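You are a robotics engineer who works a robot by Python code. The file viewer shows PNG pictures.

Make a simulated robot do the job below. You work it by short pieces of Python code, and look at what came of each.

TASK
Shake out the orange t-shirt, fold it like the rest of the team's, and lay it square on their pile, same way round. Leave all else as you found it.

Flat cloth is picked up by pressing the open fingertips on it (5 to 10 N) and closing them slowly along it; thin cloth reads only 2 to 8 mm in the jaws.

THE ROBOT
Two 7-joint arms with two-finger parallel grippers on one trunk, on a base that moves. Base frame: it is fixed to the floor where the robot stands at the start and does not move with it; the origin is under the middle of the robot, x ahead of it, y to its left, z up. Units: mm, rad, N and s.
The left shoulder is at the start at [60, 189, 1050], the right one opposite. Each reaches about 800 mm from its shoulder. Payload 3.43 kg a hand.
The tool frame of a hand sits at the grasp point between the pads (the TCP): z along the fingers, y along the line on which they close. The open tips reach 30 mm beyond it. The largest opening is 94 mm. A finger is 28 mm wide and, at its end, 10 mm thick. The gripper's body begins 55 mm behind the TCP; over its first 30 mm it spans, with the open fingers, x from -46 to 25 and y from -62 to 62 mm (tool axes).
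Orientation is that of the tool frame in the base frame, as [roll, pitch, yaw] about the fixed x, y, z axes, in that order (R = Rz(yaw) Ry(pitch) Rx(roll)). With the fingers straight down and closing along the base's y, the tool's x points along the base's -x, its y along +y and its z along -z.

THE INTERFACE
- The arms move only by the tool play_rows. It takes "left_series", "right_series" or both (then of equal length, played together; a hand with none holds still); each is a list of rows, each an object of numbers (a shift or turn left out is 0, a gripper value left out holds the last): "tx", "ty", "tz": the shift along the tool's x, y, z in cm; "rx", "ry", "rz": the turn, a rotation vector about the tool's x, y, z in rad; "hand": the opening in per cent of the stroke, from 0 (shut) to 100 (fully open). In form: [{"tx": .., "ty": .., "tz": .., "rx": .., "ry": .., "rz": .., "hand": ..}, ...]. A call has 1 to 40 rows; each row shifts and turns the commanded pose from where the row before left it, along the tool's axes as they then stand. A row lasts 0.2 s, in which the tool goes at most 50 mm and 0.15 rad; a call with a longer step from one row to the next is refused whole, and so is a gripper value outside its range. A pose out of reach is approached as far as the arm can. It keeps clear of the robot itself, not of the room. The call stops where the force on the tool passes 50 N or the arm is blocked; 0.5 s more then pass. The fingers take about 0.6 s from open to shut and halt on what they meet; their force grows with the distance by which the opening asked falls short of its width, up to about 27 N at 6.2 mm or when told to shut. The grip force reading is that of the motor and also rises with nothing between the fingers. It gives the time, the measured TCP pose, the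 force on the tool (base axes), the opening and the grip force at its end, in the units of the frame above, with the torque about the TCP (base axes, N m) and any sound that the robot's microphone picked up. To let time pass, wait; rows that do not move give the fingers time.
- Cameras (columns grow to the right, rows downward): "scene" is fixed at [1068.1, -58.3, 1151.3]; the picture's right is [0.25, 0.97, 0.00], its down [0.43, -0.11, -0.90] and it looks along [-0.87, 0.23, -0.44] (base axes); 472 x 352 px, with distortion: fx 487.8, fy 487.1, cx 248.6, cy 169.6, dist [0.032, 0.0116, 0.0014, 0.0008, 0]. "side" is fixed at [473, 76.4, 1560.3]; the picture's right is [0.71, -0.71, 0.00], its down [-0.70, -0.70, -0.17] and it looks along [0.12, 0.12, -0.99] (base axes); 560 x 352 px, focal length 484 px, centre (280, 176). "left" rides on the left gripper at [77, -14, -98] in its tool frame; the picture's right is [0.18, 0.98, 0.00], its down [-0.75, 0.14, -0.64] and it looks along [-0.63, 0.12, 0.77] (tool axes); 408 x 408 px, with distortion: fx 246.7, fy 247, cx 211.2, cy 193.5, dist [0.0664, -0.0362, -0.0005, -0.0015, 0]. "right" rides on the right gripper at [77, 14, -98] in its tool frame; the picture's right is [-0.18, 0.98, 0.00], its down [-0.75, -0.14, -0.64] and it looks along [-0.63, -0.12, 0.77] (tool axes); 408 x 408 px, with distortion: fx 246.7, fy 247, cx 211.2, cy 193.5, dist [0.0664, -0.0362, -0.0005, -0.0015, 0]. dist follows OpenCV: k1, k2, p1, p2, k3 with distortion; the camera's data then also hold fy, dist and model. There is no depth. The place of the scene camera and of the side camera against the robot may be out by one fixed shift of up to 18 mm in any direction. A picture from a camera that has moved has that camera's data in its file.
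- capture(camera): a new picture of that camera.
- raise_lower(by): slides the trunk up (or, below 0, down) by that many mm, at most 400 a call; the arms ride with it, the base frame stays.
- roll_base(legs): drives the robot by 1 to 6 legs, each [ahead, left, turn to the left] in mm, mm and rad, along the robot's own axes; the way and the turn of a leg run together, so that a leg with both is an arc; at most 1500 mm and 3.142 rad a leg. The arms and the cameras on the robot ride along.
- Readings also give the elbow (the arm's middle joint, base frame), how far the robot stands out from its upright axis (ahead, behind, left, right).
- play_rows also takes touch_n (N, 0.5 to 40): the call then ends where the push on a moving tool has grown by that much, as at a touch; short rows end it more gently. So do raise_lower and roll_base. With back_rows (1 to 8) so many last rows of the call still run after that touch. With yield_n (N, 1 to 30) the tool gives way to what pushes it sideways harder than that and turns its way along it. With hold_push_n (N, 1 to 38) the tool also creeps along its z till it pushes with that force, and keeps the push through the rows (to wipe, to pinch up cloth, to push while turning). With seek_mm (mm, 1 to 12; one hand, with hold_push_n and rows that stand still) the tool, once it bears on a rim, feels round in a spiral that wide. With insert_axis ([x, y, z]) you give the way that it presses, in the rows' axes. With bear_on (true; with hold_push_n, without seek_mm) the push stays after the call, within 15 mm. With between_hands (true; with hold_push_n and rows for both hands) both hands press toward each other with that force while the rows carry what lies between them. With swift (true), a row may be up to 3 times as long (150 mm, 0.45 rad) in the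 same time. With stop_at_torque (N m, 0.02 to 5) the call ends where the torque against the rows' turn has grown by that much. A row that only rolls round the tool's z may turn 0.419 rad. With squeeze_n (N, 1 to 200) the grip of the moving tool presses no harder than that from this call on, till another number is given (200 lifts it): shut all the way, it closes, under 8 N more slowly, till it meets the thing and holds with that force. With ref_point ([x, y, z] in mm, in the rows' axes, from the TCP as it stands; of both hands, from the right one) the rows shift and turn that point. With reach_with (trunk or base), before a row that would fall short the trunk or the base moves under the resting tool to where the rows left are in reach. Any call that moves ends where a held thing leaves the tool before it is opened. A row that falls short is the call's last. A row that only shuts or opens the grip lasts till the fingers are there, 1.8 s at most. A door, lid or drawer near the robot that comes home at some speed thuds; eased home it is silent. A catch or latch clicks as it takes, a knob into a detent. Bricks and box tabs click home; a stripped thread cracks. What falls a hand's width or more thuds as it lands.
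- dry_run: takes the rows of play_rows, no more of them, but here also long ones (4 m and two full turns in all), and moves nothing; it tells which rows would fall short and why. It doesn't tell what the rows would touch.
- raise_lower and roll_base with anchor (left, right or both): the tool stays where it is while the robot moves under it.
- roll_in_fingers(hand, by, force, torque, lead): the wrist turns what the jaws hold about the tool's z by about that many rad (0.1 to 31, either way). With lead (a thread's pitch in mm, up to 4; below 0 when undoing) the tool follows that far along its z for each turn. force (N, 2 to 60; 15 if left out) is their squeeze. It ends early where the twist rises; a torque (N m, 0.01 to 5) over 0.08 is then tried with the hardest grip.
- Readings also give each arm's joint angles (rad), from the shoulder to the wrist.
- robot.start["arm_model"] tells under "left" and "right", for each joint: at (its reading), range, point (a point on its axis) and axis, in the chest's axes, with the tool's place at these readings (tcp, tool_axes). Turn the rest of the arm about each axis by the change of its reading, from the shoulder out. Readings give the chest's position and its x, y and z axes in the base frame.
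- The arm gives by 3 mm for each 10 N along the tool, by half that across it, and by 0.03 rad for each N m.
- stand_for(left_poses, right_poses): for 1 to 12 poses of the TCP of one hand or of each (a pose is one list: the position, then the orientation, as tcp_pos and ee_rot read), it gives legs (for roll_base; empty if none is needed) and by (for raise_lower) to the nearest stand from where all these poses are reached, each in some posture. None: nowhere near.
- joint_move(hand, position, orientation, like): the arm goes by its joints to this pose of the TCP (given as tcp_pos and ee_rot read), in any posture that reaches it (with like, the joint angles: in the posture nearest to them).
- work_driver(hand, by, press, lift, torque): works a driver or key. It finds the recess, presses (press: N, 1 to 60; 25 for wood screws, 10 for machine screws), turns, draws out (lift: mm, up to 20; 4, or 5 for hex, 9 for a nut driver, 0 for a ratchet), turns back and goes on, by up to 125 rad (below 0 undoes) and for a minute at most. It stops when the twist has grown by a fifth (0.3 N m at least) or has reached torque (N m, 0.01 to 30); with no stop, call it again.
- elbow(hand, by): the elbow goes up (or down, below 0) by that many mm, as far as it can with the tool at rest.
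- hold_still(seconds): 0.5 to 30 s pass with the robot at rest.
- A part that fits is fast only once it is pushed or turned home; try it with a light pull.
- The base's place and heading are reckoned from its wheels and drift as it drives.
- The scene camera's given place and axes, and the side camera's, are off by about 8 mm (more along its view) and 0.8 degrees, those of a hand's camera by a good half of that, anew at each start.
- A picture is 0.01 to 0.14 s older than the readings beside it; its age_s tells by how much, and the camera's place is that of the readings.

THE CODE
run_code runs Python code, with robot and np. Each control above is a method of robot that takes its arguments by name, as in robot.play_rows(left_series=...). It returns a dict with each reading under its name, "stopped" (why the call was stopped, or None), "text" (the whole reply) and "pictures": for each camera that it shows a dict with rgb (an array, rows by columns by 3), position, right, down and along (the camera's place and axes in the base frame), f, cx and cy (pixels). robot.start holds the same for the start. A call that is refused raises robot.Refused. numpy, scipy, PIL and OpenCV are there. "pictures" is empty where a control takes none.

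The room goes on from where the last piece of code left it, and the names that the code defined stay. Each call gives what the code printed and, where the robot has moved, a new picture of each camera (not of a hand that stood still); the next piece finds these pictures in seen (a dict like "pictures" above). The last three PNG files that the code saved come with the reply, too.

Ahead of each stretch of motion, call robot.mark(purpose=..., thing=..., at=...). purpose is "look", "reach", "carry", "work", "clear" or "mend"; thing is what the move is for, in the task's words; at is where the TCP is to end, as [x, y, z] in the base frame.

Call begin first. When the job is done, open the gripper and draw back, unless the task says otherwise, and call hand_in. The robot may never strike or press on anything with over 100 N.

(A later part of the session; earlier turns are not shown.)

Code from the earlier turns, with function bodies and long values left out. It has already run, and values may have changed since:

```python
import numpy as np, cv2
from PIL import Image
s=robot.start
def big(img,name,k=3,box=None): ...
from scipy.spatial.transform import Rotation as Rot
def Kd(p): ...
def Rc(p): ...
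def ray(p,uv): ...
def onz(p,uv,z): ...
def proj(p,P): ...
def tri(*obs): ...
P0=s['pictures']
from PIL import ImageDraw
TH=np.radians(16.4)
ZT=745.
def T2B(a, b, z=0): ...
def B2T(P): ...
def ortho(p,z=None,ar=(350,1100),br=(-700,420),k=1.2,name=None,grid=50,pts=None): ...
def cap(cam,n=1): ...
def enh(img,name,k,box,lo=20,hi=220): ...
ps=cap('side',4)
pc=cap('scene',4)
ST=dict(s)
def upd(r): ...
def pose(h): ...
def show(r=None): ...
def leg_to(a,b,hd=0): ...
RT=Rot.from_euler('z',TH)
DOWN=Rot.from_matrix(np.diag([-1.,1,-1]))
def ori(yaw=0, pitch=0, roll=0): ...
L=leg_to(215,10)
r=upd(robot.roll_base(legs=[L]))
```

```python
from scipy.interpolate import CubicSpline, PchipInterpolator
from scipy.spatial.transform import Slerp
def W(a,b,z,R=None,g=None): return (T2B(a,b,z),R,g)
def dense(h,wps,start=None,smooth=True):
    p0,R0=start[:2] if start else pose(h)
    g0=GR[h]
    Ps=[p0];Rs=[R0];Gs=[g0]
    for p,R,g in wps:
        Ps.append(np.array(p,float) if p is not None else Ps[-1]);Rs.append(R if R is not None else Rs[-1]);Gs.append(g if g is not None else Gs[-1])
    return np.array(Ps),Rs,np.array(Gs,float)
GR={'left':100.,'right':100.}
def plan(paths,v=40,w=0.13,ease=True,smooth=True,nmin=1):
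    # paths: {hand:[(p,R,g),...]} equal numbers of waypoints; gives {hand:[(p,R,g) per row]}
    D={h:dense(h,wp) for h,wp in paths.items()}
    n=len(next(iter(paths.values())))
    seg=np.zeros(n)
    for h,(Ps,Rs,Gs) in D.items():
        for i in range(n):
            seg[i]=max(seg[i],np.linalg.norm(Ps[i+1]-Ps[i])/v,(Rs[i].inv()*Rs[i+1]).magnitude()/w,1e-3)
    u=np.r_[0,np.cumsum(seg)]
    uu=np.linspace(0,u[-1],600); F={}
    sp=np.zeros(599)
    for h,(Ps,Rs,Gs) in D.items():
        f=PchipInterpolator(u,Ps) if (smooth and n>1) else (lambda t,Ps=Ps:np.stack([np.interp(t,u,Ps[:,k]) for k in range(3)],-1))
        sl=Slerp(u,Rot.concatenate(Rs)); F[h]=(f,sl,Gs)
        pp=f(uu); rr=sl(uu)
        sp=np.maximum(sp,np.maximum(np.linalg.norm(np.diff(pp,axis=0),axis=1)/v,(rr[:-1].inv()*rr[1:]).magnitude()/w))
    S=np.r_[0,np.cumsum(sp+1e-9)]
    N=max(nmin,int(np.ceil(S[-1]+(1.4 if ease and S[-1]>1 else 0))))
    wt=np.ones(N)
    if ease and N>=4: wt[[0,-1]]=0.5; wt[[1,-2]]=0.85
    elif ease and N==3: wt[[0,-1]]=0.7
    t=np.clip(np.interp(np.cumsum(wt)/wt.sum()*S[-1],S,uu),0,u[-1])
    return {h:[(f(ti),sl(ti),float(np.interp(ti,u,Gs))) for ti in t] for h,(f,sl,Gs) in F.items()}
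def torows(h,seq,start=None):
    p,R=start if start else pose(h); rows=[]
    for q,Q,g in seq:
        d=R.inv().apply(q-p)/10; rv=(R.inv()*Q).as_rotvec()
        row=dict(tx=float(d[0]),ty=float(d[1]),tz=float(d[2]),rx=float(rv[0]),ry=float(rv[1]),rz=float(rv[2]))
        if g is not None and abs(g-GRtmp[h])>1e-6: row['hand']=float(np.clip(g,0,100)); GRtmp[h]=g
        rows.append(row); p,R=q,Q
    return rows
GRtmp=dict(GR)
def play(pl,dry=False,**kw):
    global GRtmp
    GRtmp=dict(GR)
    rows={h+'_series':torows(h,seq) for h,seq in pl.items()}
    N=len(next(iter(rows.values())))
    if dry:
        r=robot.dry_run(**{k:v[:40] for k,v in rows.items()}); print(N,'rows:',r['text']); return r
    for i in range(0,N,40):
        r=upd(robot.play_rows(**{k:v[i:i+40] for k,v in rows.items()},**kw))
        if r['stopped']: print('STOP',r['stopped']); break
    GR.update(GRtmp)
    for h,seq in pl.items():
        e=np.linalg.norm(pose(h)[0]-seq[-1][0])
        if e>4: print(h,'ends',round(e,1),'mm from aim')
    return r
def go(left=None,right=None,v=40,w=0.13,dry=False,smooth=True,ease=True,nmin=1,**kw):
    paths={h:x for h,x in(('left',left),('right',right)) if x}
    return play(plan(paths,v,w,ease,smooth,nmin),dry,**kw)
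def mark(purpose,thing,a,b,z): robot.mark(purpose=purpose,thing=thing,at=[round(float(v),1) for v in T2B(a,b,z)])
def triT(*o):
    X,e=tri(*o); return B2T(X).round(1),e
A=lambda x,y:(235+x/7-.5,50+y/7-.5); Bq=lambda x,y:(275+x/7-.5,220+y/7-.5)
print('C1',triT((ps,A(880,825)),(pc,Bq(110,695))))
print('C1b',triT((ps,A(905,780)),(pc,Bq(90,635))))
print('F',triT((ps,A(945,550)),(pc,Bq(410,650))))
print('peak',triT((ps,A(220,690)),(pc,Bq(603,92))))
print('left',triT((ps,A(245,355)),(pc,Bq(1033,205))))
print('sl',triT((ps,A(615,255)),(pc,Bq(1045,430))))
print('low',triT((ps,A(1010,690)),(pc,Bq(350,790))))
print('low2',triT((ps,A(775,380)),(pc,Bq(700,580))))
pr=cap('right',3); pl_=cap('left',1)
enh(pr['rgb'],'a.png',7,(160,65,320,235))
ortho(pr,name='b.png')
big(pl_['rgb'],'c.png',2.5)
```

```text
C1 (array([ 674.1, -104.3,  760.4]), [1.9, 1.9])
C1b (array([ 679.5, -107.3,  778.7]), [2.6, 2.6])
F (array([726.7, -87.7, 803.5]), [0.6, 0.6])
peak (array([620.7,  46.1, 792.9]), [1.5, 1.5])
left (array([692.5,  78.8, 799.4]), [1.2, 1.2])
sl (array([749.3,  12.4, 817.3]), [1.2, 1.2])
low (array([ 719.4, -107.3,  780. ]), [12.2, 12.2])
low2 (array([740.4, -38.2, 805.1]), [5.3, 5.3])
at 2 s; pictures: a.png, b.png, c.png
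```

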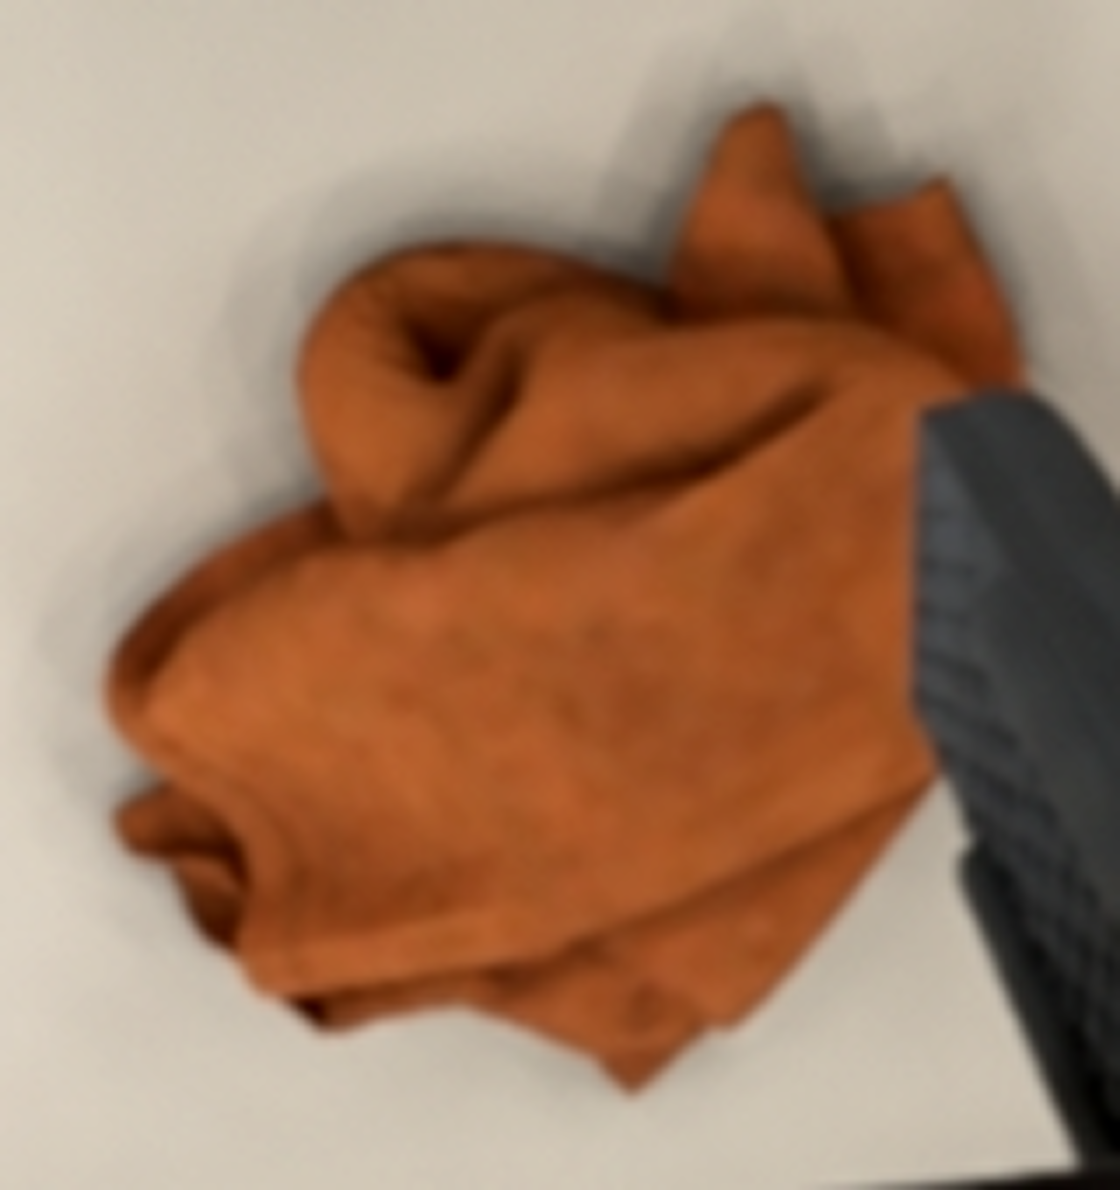

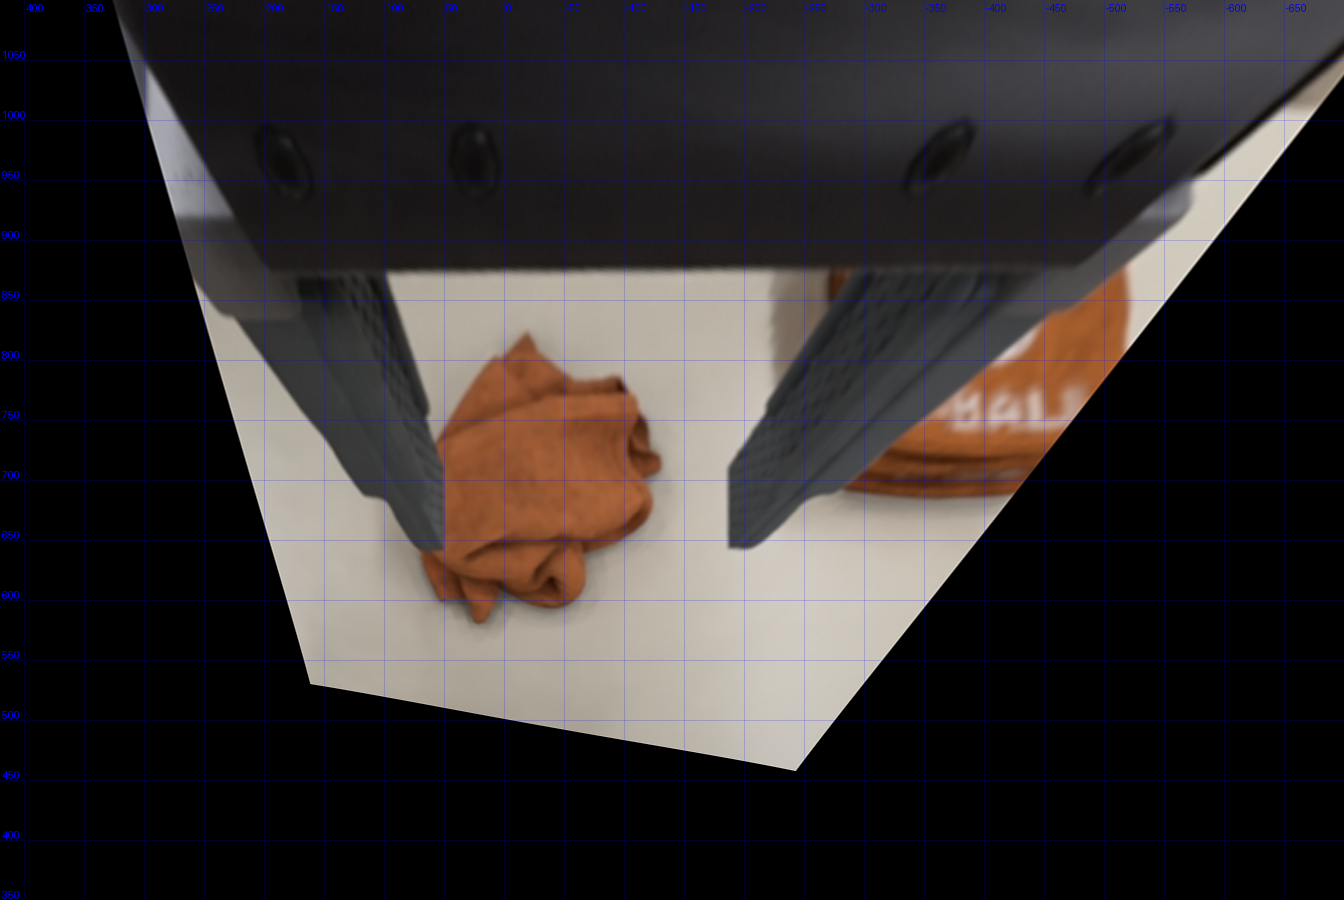

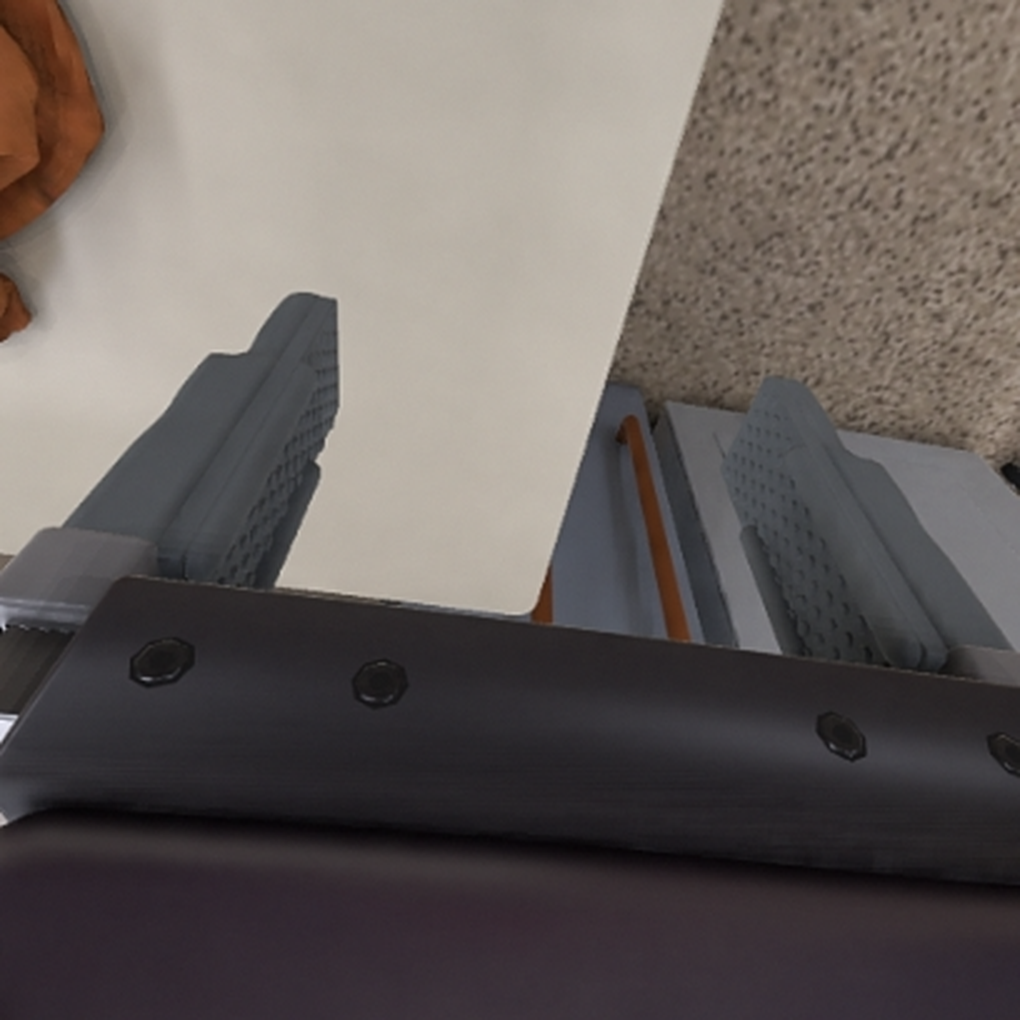

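```python
mark('reach','orange t-shirt hem',690,-165,855)
pl=plan({'right':[W(640,-150,930,ori(45,12),85),W(690,-165,855,ori(80,25),70)]})
play(pl,dry=True)
```

```text
13 rows: every row is in reach
at 2 s; pictures: scene, side
```

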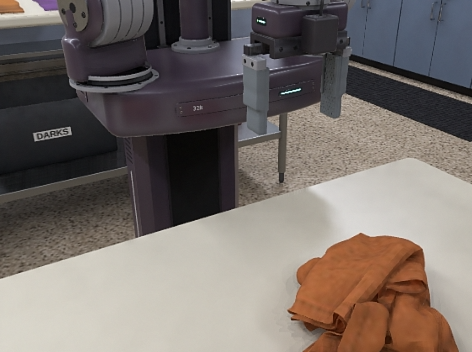

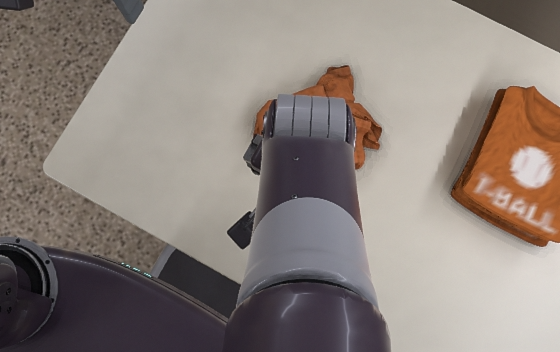

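```python
r=play(pl); show()
pr=cap('right',3); pc=cap('scene',2); ps=cap('side',2)
enh(pr['rgb'],'a.png',3.5,(40,0,380,260))
```

```text
left T [ 646.1  290.5 1000.8] z [-0.  0. -1.] x [-1.   -0.01  0.  ] w 94.0 g 0.0 F [-0.3, 0.5, -0.2] q [0.223, 0.302, 0.105, 1.773, 0.0, 0.962, -0.223]
right T [ 687.4 -165.5  855.1] z [ 0.07  0.42 -0.91] x [-0.15 -0.89 -0.42] w 66.0 g 0.0 F [-0.6, -0.7, -0.2] q [0.197, 0.471, 0.532, 1.546, 0.695, 0.724, -2.147]
t 6.1 stopped None base [214.2  13.9] 0.2 chest [201.3, 73.4, 1049.0]
at 6 s; pictures: scene, right, side, a.png
```

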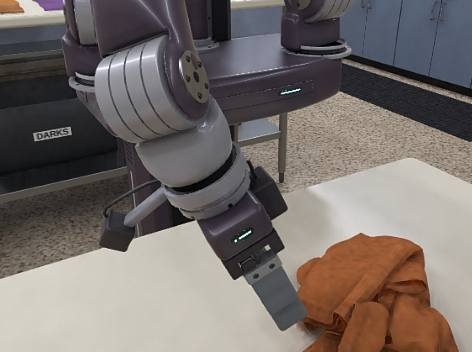

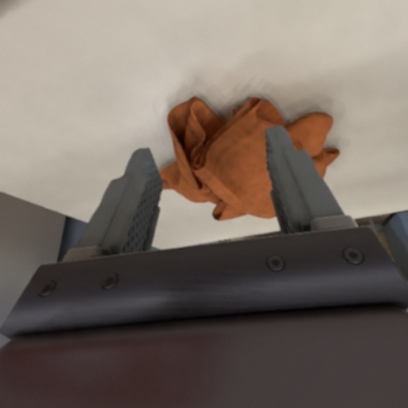

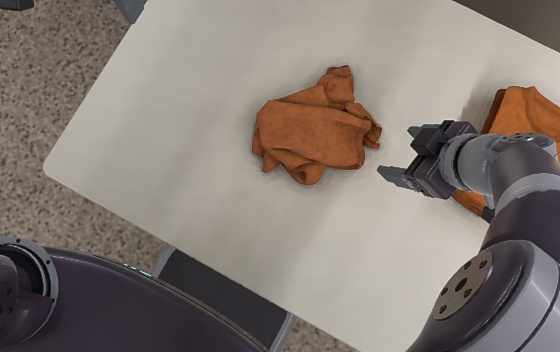

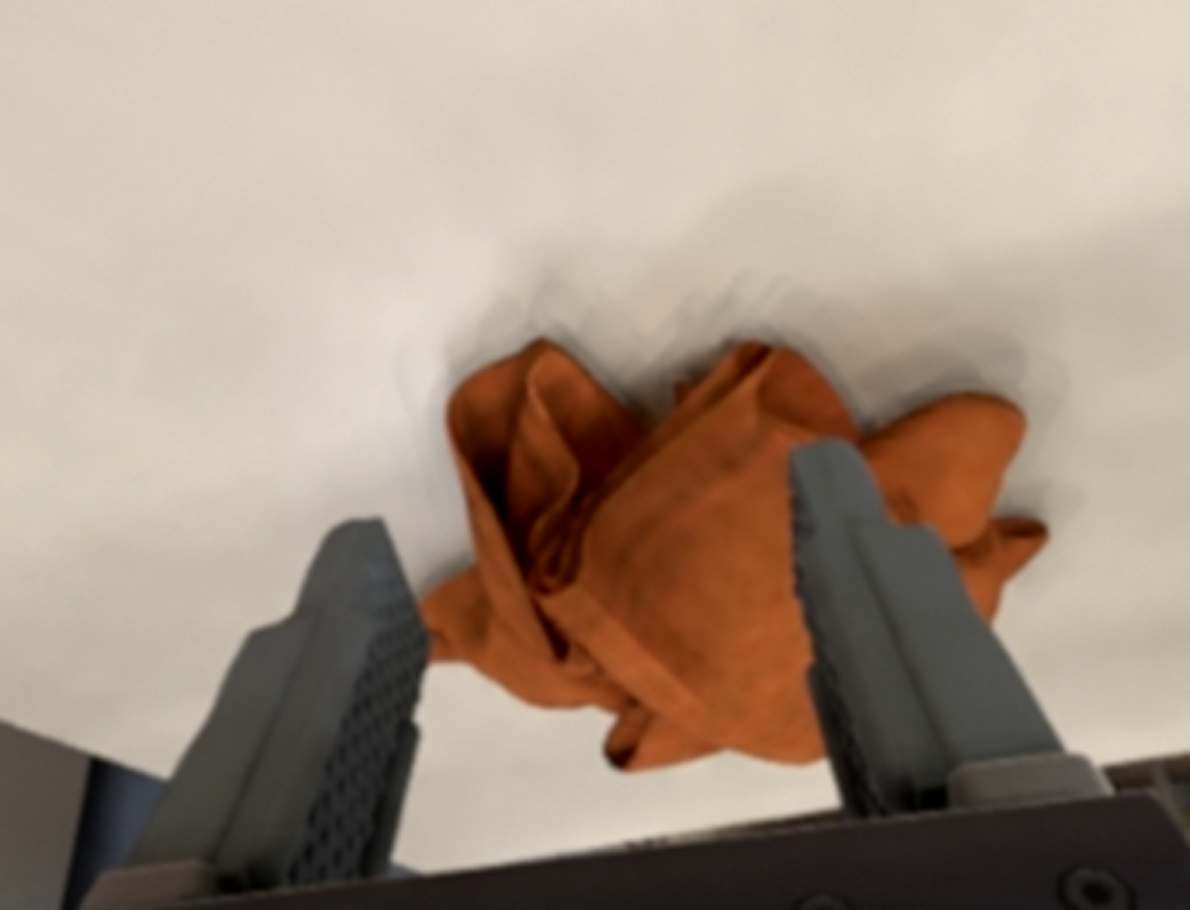

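```python
def tips(h):
    p,R=pose(h); w=ST[h+'_width']/2; out=[]
    for sy in(-1,1):
        for x,y in((-14,0),(14,0),(14,10),(-14,10)):
            out.append(p+R.apply([x,sy*(w+y),30]))
    return np.array(out)
def over(p,pts,name,k,box,lo=10,hi=230):
    im=np.asarray(p['rgb']).astype(float)[box[1]:box[3],box[0]:box[2]]
    im=np.clip((im-lo)/(hi-lo),0,1)*255
    im=cv2.resize(im.astype(np.uint8),None,fx=k,fy=k,interpolation=cv2.INTER_CUBIC)
    if pts is not None:
        for u,v in proj(p,pts):
            cv2.circle(im,(int((u+.5-box[0])*k),int((v+.5-box[1])*k)),4,(0,255,0),1)
    Image.fromarray(im).save(name)
HIST=[]
HIST.append(dict(right=pr,scene=pc,side=ps,st=dict(ST)))
pts=np.vstack([tips('right'),T2B(679.5,-107.3,778.7),T2B(726.7,-87.7,803.5),T2B(674.1,-104.3,760.4)])
over(ps,pts,'a.png',8,(340,100,460,210))
over(pc,pts,'b.png',8,(230,240,360,350))
over(pr,pts,'c.png',4.5,(110,60,340,230))
```

```text
at 6 s; pictures: a.png, b.png, c.png
```

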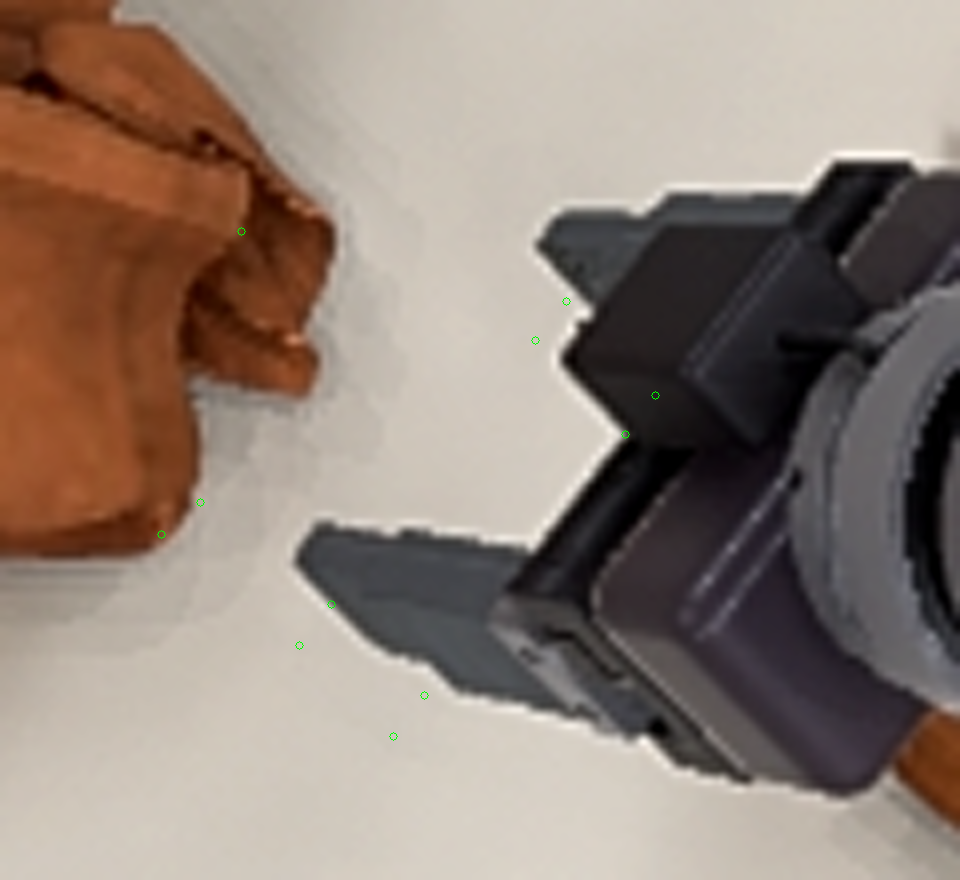

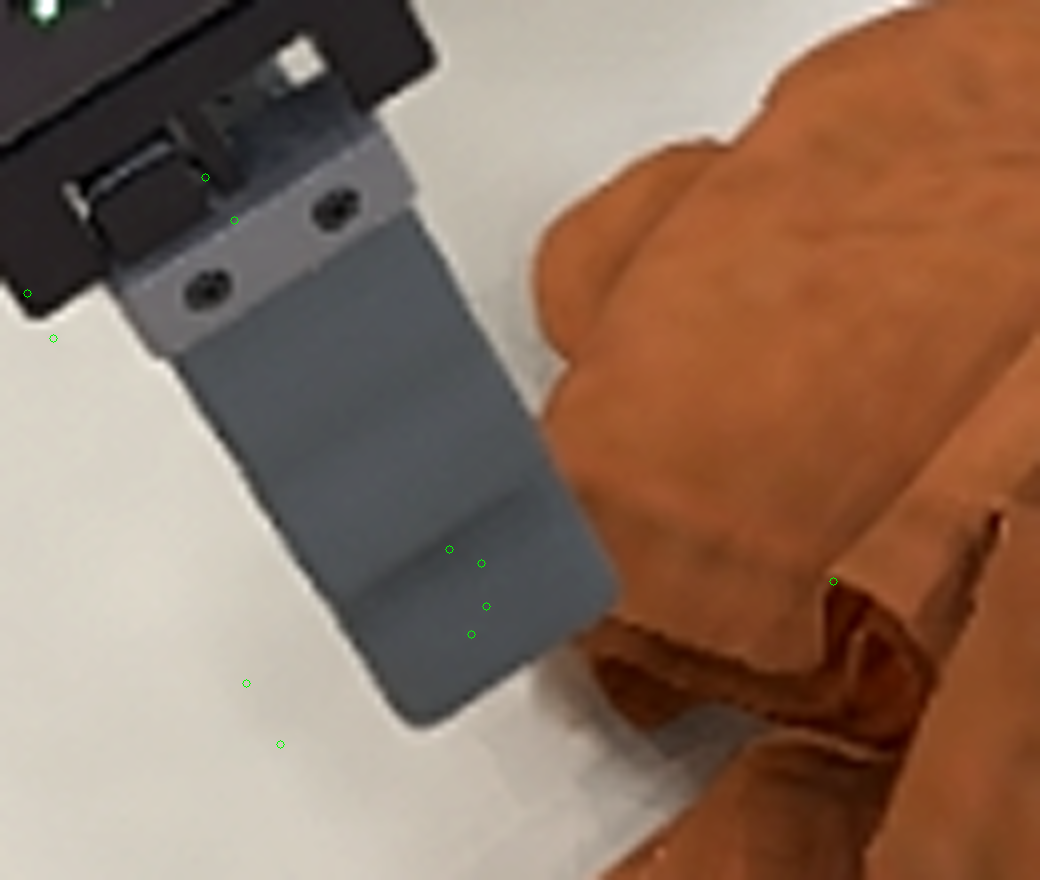

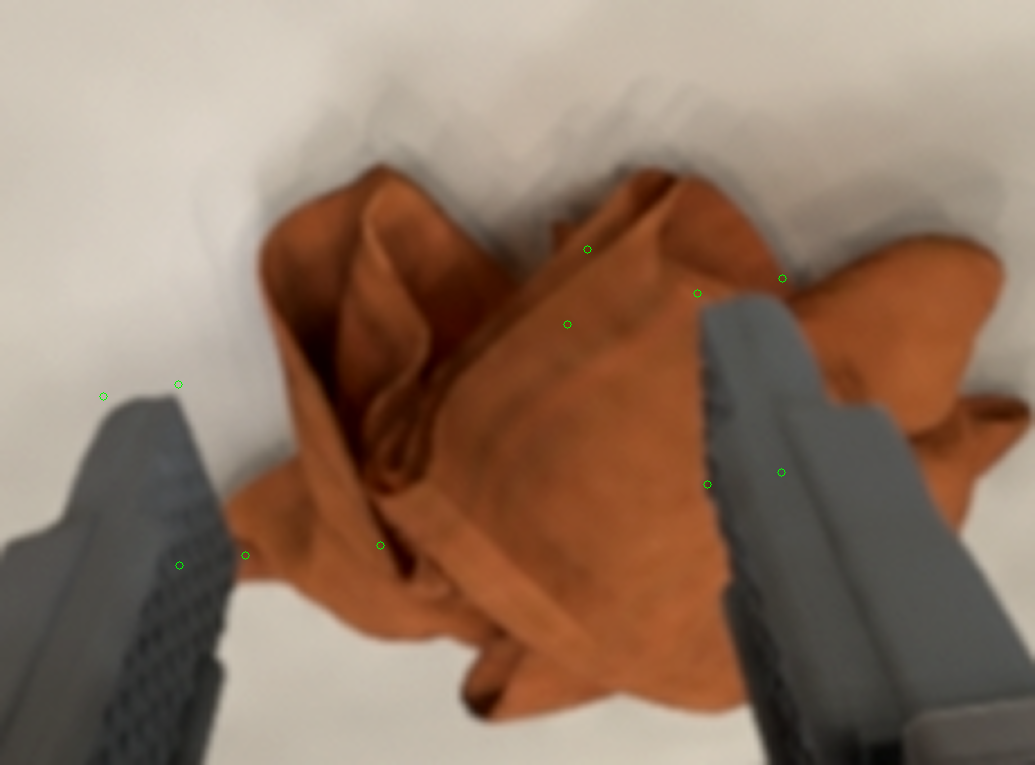

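```python
from scipy.optimize import least_squares
RAW={'side':dict(P0['side']),'scene':dict(P0['scene'])}
COR={'side':np.zeros(6),'scene':np.zeros(6)}
def corr(p,c):
    q=dict(p); q['position']=np.array(p['position'])+c[:3]; R=Rot.from_rotvec(c[3:])
    for k in('right','down','along'): q[k]=R.apply(p[k])
    return q
def fix(p,cam):
    if cam not in RAW: return p
    q=corr(RAW[cam],COR[cam]); q['rgb']=p['rgb']; return q
tp=tips('right'); uvS=proj(RAW['side'],tp); uvC=proj(RAW['scene'],tp)
OBS=[]
def near(uv,k,box,xy): 
    return int(np.argmin(np.linalg.norm((uv+.5-np.array(box))*k-np.array(xy),axis=1)))
for a_,b_ in(((331,604),(325,518)),((299,645),(295,558)),((393,736),(385,650)),((566,301),(564,208)),((535,340),(535,246))):
    OBS.append(('side',tp[near(uvS,8,(340,100),a_)],np.array(b_)/8+(340,100)-.5))
for a_,b_ in(((280,744),(416,736)),((486,606),(628,598))):
    OBS.append(('scene',tp[near(uvC,8,(230,240),a_)],np.array(b_)/8+(230,240)-.5))
# start pose fingertips (centres of the ends) in the scene picture
def tipc(p,e,w):
    R=Rot.from_euler('xyz',e); return [np.array(p)+R.apply([0,sy*(w/2+5),30]) for sy in(-1,1)]
tr=tipc(s['right_tcp_pos'],s['right_ee_rot'],94); tl=tipc(s['left_tcp_pos'],s['left_ee_rot'],94)
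for P,uv in zip(tr+tl,[(241/2.5,221/2.5),(430/2.5,210/2.5),(858/2.5,170/2.5),(1031/2.5,158/2.5)]):
    OBS.append(('scene',P,np.array(uv)-.5))
def calib():
    def res(x):
        c={'side':np.r_[x[:3]+x[3:6],x[6:9]],'scene':np.r_[x[:3]+x[9:12],x[12:15]]}
        r=[(proj(corr(RAW[cam],c[cam]),P)[0]-uv)/1.0 for cam,P,uv in OBS]
        return np.r_[np.concatenate(r),x[:3]/10,x[3:6]/5,x[6:9]/0.009,x[9:12]/5,x[12:15]/0.009]
    o=least_squares(res,np.zeros(15),x_scale=np.r_[[1]*6,[.002]*3,[1]*3,[.002]*3]); x=o.x
    COR['side']=np.r_[x[:3]+x[3:6],x[6:9]]; COR['scene']=np.r_[x[:3]+x[9:12],x[12:15]]
    print(COR); print(o.fun[:2*len(OBS)].reshape(-1,2).round(1).tolist())
calib()
ps=fix(ps,'side');pc=fix(pc,'scene')
Cq=lambda x,y:(110+x/4.5-.5,60+y/4.5-.5)
print('C1',triT((ps,A(880,825)),(pc,Bq(110,695))),triT((ps,A(880,825)),(pr,Cq(650,172))))
print('C1b',triT((ps,A(905,780)),(pc,Bq(90,635))),triT((ps,A(905,780)),(pr,Cq(665,215))))
print('F',triT((ps,A(945,550)),(pc,Bq(410,650))),triT((ps,A(945,550)),(pr,Cq(410,485))))
print('under',triT((pc,Bq(245,778)),(pr,Cq(558,222))))
print('low',triT((ps,A(1005,692)),(pr,Cq(382,165))),triT((ps,A(1025,545)),(pr,Cq(265,245))))
print('table corner',triT((ps,(43,169)),(pc,(412,156))))
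ortho(fix(P0['side'],'side'),name='o1.png')
```

```text
{'side': array([-7.76171499e+00, -9.37046309e+00, -1.25946072e+01, -4.37748941e-03,
        5.98628815e-04, -9.51560896e-04]), 'scene': array([-1.02446189e+01, -7.85751752e+00, -1.40084044e+01,  3.52989186e-03,
        7.30194466e-03,  1.45125356e-02])}
[[0.1, -0.3], [-0.1, -0.2], [0.5, -0.0], [-0.0, 0.2], [-0.3, 0.4], [0.1, 0.5], [0.3, 0.2], [1.6, -0.3], [-0.8, -0.4], [-0.1, -0.4], [-1.4, -0.1]]
C1 (array([ 660.5, -114.5,  754.7]), [1.5, 1.5]) (array([ 659.3, -115.5,  757.5]), [0.2, 0.2])
C1b (array([ 666. , -117.4,  772.6]), [3.0, 3.0]) (array([ 663.1, -115.9,  770.5]), [5.0, 5.0])
F (array([712.8, -97.8, 797.3]), [1.0, 1.0]) (array([714.8, -97.2, 797.1]), [1.3, 1.3])
under (array([ 679.7, -100. ,  747. ]), [0.3, 0.3])
low (array([ 705.7, -127.8,  747.7]), [0.5, 0.5]) (array([ 739.2, -115.4,  744.9]), [1.9, 1.9])
table corner (array([403.6, 351.2, 747.1]), [1.0, 1.0])
at 6 s; pictures: o1.png
```

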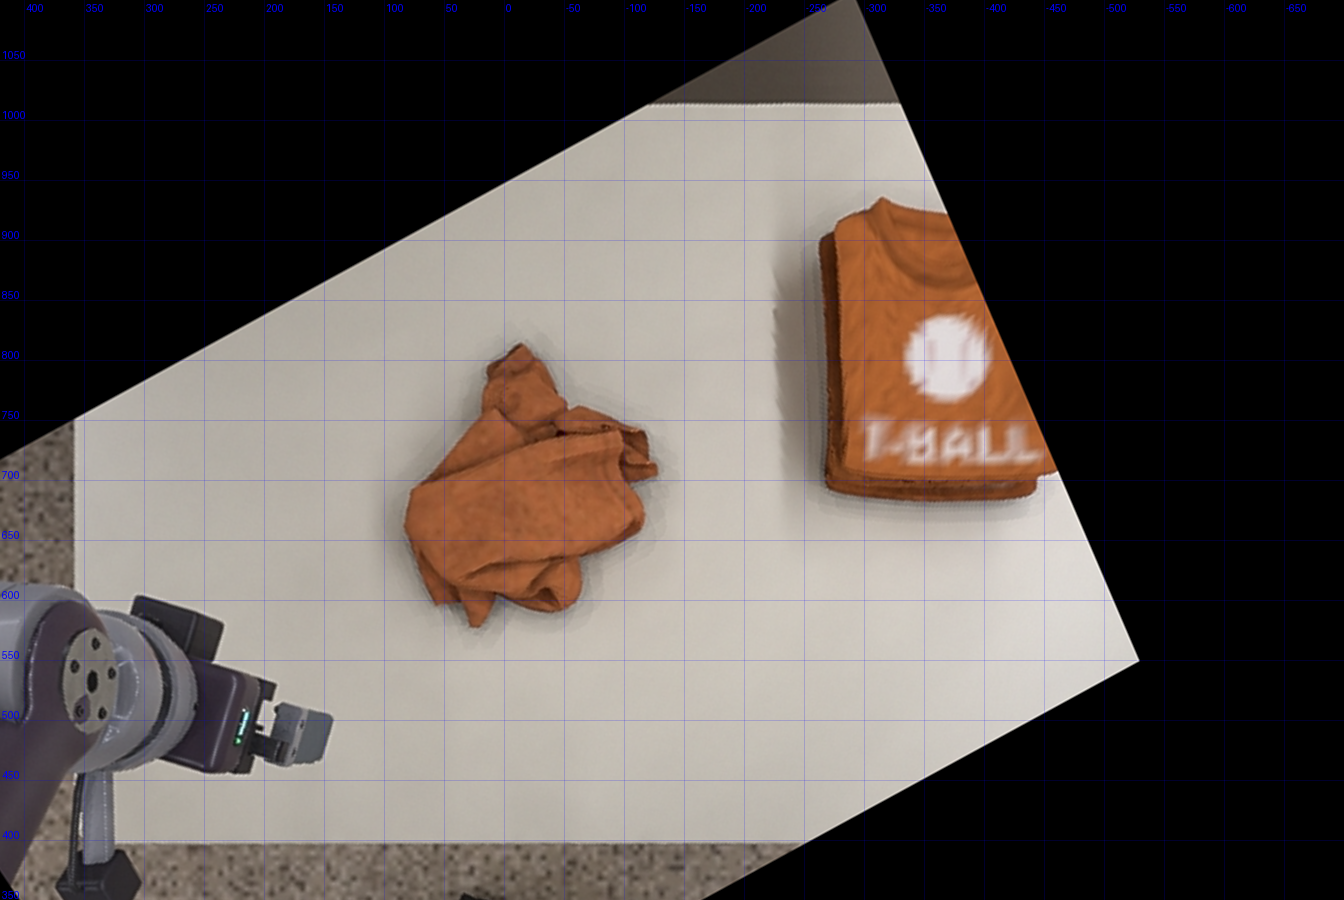

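```python
def hold(h,gs,**kw):
    hs=[h] if isinstance(h,str) else h
    r=upd(robot.play_rows(**{x+'_series':[({} if g is None else {'hand':float(g)}) or {'tx':0.} for g in gs] for x in hs},**kw))
    last=[g for g in gs if g is not None]
    if last:
        for x in hs: GR[x]=float(last[-1])
    if r['stopped']: print('STOP',r['stopped'])
    return r
mark('reach','orange t-shirt hem corner',664,-101,775)
R1=ori(93,0)
go(right=[W(666,-112,838,ori(90,6),52),W(664,-101,790,R1,52)],v=30); show()
r=go(right=[W(664,-101,762,R1)],v=6,ease=False,touch_n=6); show(); print(r['text'][:300])
```

```text
left T [ 646.   290.9 1000.7] z [-0.  0. -1.] x [-1.   -0.01  0.  ] w 94.0 g 0.1 F [-0.3, -0.8, 0.5] q [0.223, 0.302, 0.105, 1.775, 0.0, 0.96, -0.223]
right T [ 663.7 -100.3  790.2] z [-0.01  0.   -1.  ] x [ 0.05 -1.   -0.  ] w 49.1 g 0.0 F [-0.1, 0.6, 0.8] q [-0.18, 0.586, 0.51, 1.585, 0.007, 0.464, -1.442]
t 7.8 stopped None base [214.2  13.9] 0.2 chest [201.2, 73.9, 1049.0]
STOP stopped in row 5 (right hand): the force on the tool changed by as much as was asked; the commanded pose now lies on the row's line, as far along as the tool got
right ends 14.3 mm from aim
left T [ 646.   290.9 1000.6] z [-0. -0. -1.] x [-1.   -0.01  0.  ] w 94.0 g 0.0 F [-0.8, 0.5, 0.4] q [0.222, 0.302, 0.105, 1.773, 0.0, 0.962, -0.223]
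right T [664.2 -99.5 776.2] z [ 0. -0. -1.] x [ 0.05 -1.    0.  ] w 49.1 g 0.1 F [0.8, -0.5, 3.3] q [-0.182, 0.618, 0.524, 1.567, -0.003, 0.426, -1.431]
t 9.4 stopped stopped in row 5 (right hand): the force on the tool changed by as much as was asked; the commanded pose now lies on the row's line, as far along as the tool got base [214.2  13.9] 0.2 chest [200.9, 73.9, 1049.0]
time: 9.4
left_tcp_pos: [537.6, 461.5, 1000.6]
left_ee_rot: [-3.14, -0.002, -2.849]
left_contact_force: [-0.8, 0.5, 0.4]
left_moment: [-0.04, 0.0, 0.02]
left_width: 94.0
left_grasp_force: 0.0
left_joint angles: [0.222, 0.302, 0.105, 1.773, 0.0, 0.962, -0.223]
left_elbow: [326.8, 340.4, 1335.2]
right
at 9 s; pictures: scene, right, side
```

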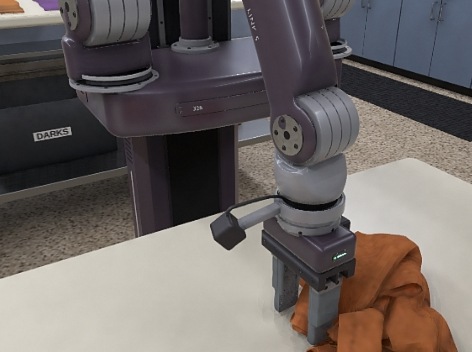

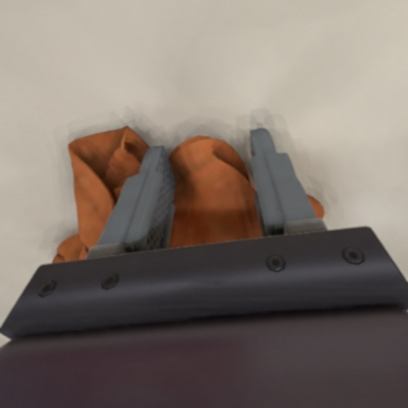

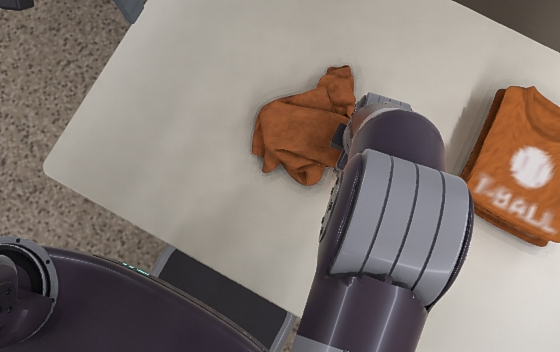

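```python
r=hold('right',[42,32,22,12,4,0,0],hold_push_n=5); show()
```

```text
left T [ 645.9  291.  1000.7] z [-0. -0. -1.] x [-1.   -0.01  0.  ] w 94.0 g 0.0 F [-0.4, -0.3, -0.1] q [0.223, 0.302, 0.105, 1.773, 0.0, 0.962, -0.223]
right T [665.3 -98.8 775.5] z [ 0.  0. -1.] x [ 0.05 -1.    0.  ] w 7.8 g 16.3 F [0.7, 0.3, 5.7] q [-0.182, 0.621, 0.524, 1.566, 0.002, 0.424, -1.436]
t 11.8 stopped None base [214.2  13.9] 0.2 chest [200.8, 73.8, 1049.0]
at 12 s; pictures: scene, right, side
```

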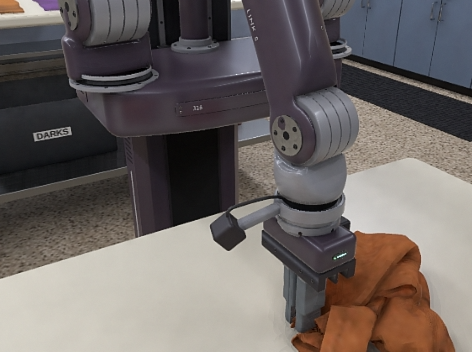

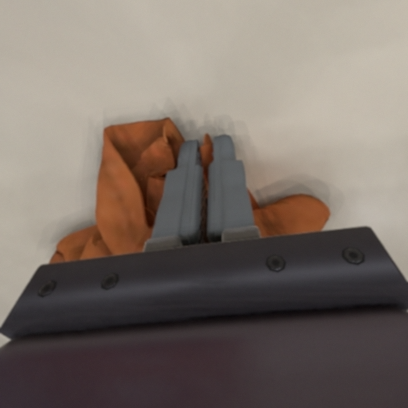

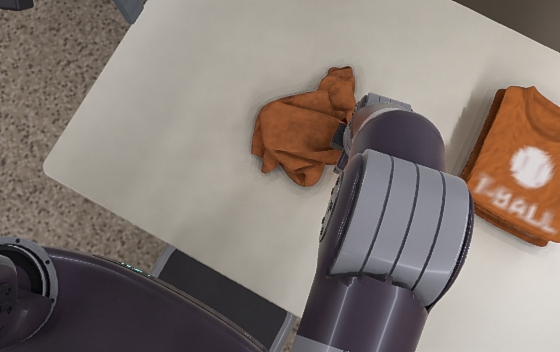

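```python
def snap(n=2,cams=('scene','side','left','right')):
    d={c:fix(cap(c,n),c) for c in cams}; d['st']=dict(ST); HIST.append(d); return d
mark('work','orange t-shirt',550,-160,975)
go(right=[W(650,-105,850,ori(93,0)),W(550,-160,975,ori(90,0))],v=30); show()
D=snap()
enh(D['scene']['rgb'],'a.png',3.5,(130,40,472,352)); enh(D['side']['rgb'],'b.png',4.5,(200,30,460,260))
```

```text
left T [ 646.4  290.7 1000.3] z [-0. -0. -1.] x [-1.   -0.01  0.  ] w 94.0 g 0.1 F [-0.6, 0.1, 0.1] q [0.222, 0.307, 0.108, 1.773, 0.0, 0.955, -0.222]
right T [ 551.6 -161.   975.5] z [-0.01 -0.   -1.  ] x [ 0. -1.  0.] w 7.7 g 16.6 F [-0.3, 1.5, 0.0] q [-0.042, -0.096, 0.398, 2.072, 0.0, 0.773, -1.522]
t 14.4 stopped None base [214.2  13.9] 0.2 chest [200.3, 73.2, 1051.1]
at 15 s; pictures: scene, right, side, a.png, b.png
```

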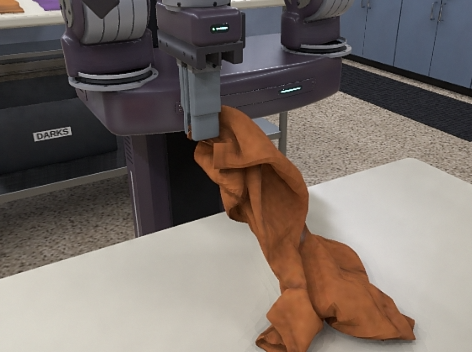

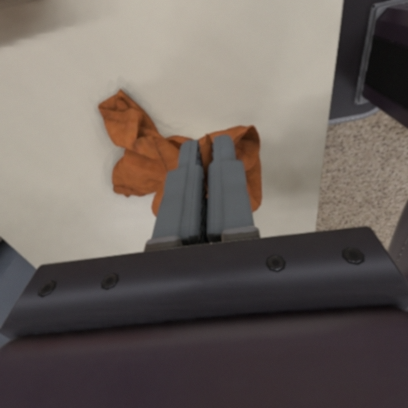

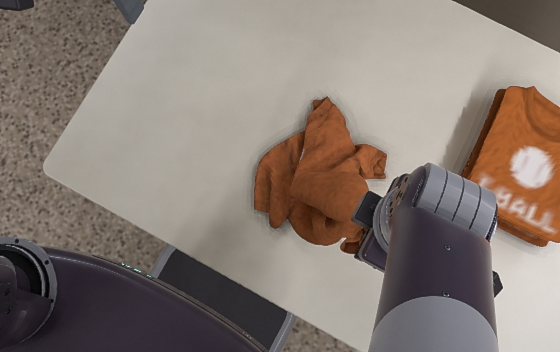

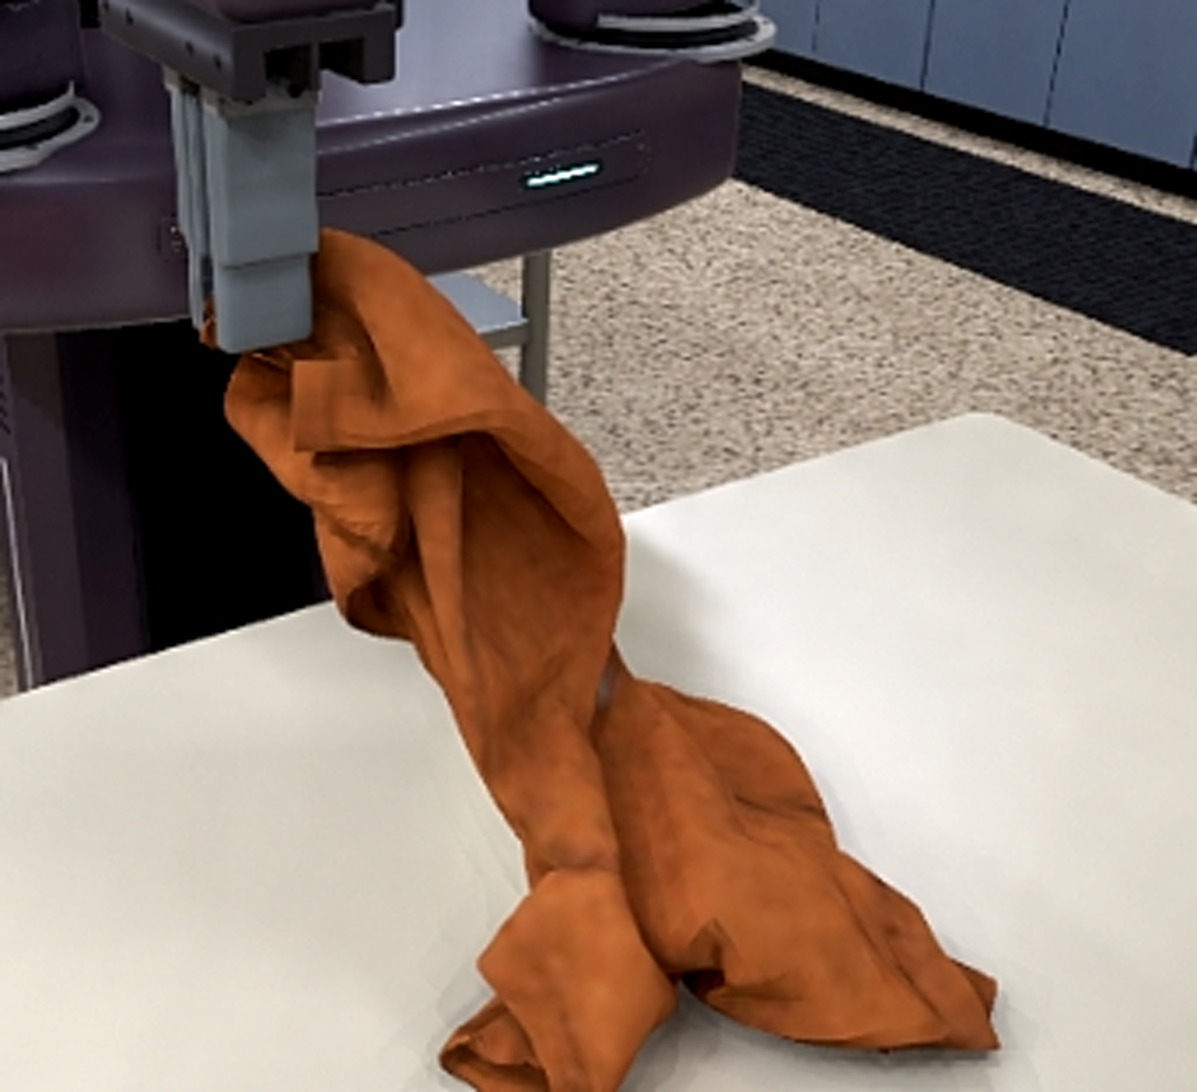

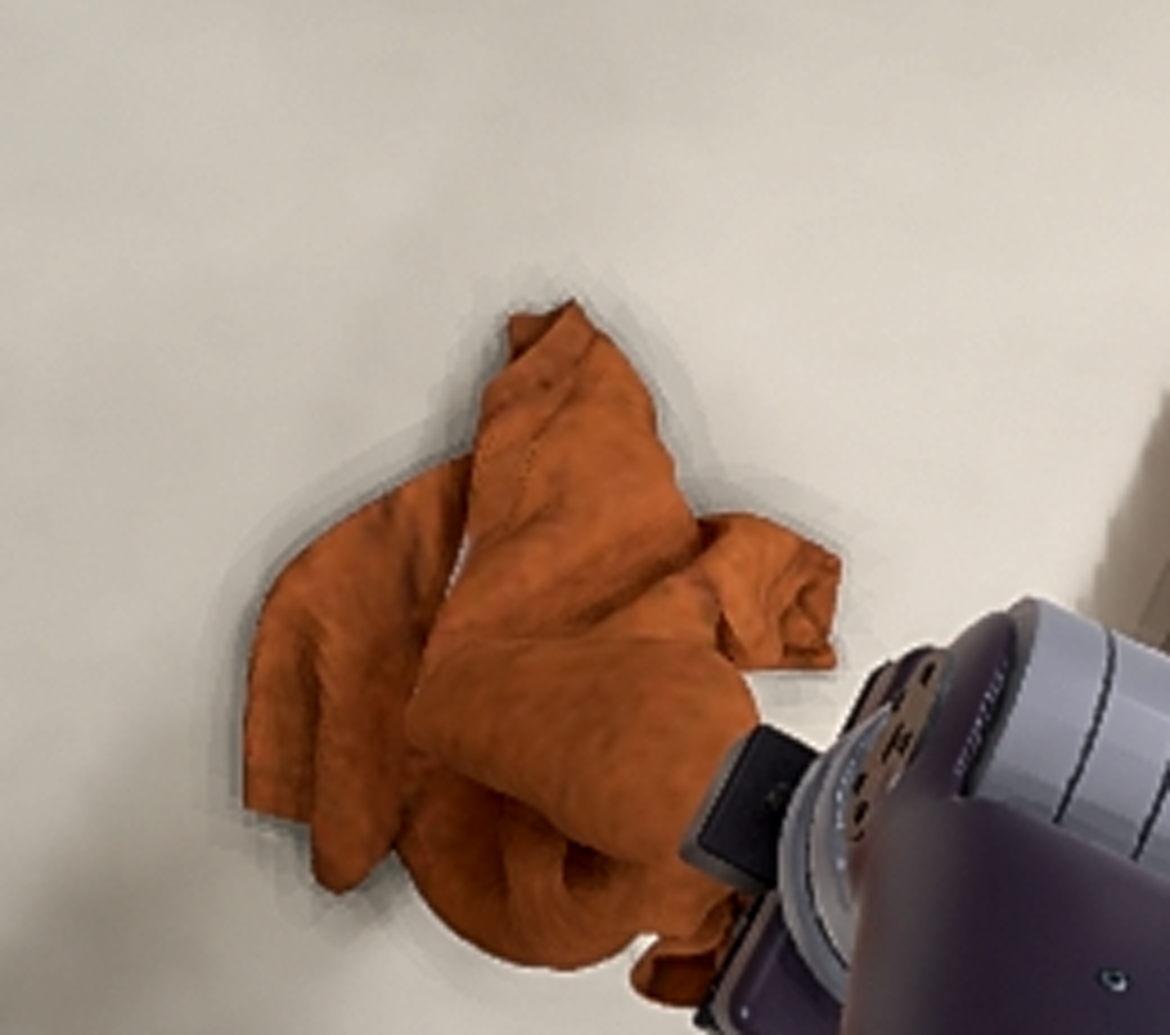

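```python
mark('work','orange t-shirt',552,-161,1235)
r=upd(robot.raise_lower(by=260)); show()
D=snap()
enh(D['scene']['rgb'],'a.png',3,(80,0,400,352)); enh(D['right']['rgb'],'b.png',3.5,(60,20,360,260))
```

```text
left T [ 644.5  290.1 1259.3] z [-0. -0. -1.] x [-1.   -0.01  0.  ] w 94.0 g 0.2 F [-0.5, -0.4, 0.7] q [0.222, 0.314, 0.084, 1.785, 0.0, 0.958, -0.223]
right T [ 550.4 -161.  1234.7] z [-0.01 -0.   -1.  ] x [ 0. -1.  0.] w 7.7 g 16.5 F [0.7, -0.7, -1.5] q [-0.042, -0.052, 0.318, 2.115, -0.002, 0.764, -1.522]
t 18.2 stopped None base [214.2  13.9] 0.2 chest [200.9, 73.6, 1309.5]
at 19 s; pictures: scene, right, left, side, a.png, b.png
```

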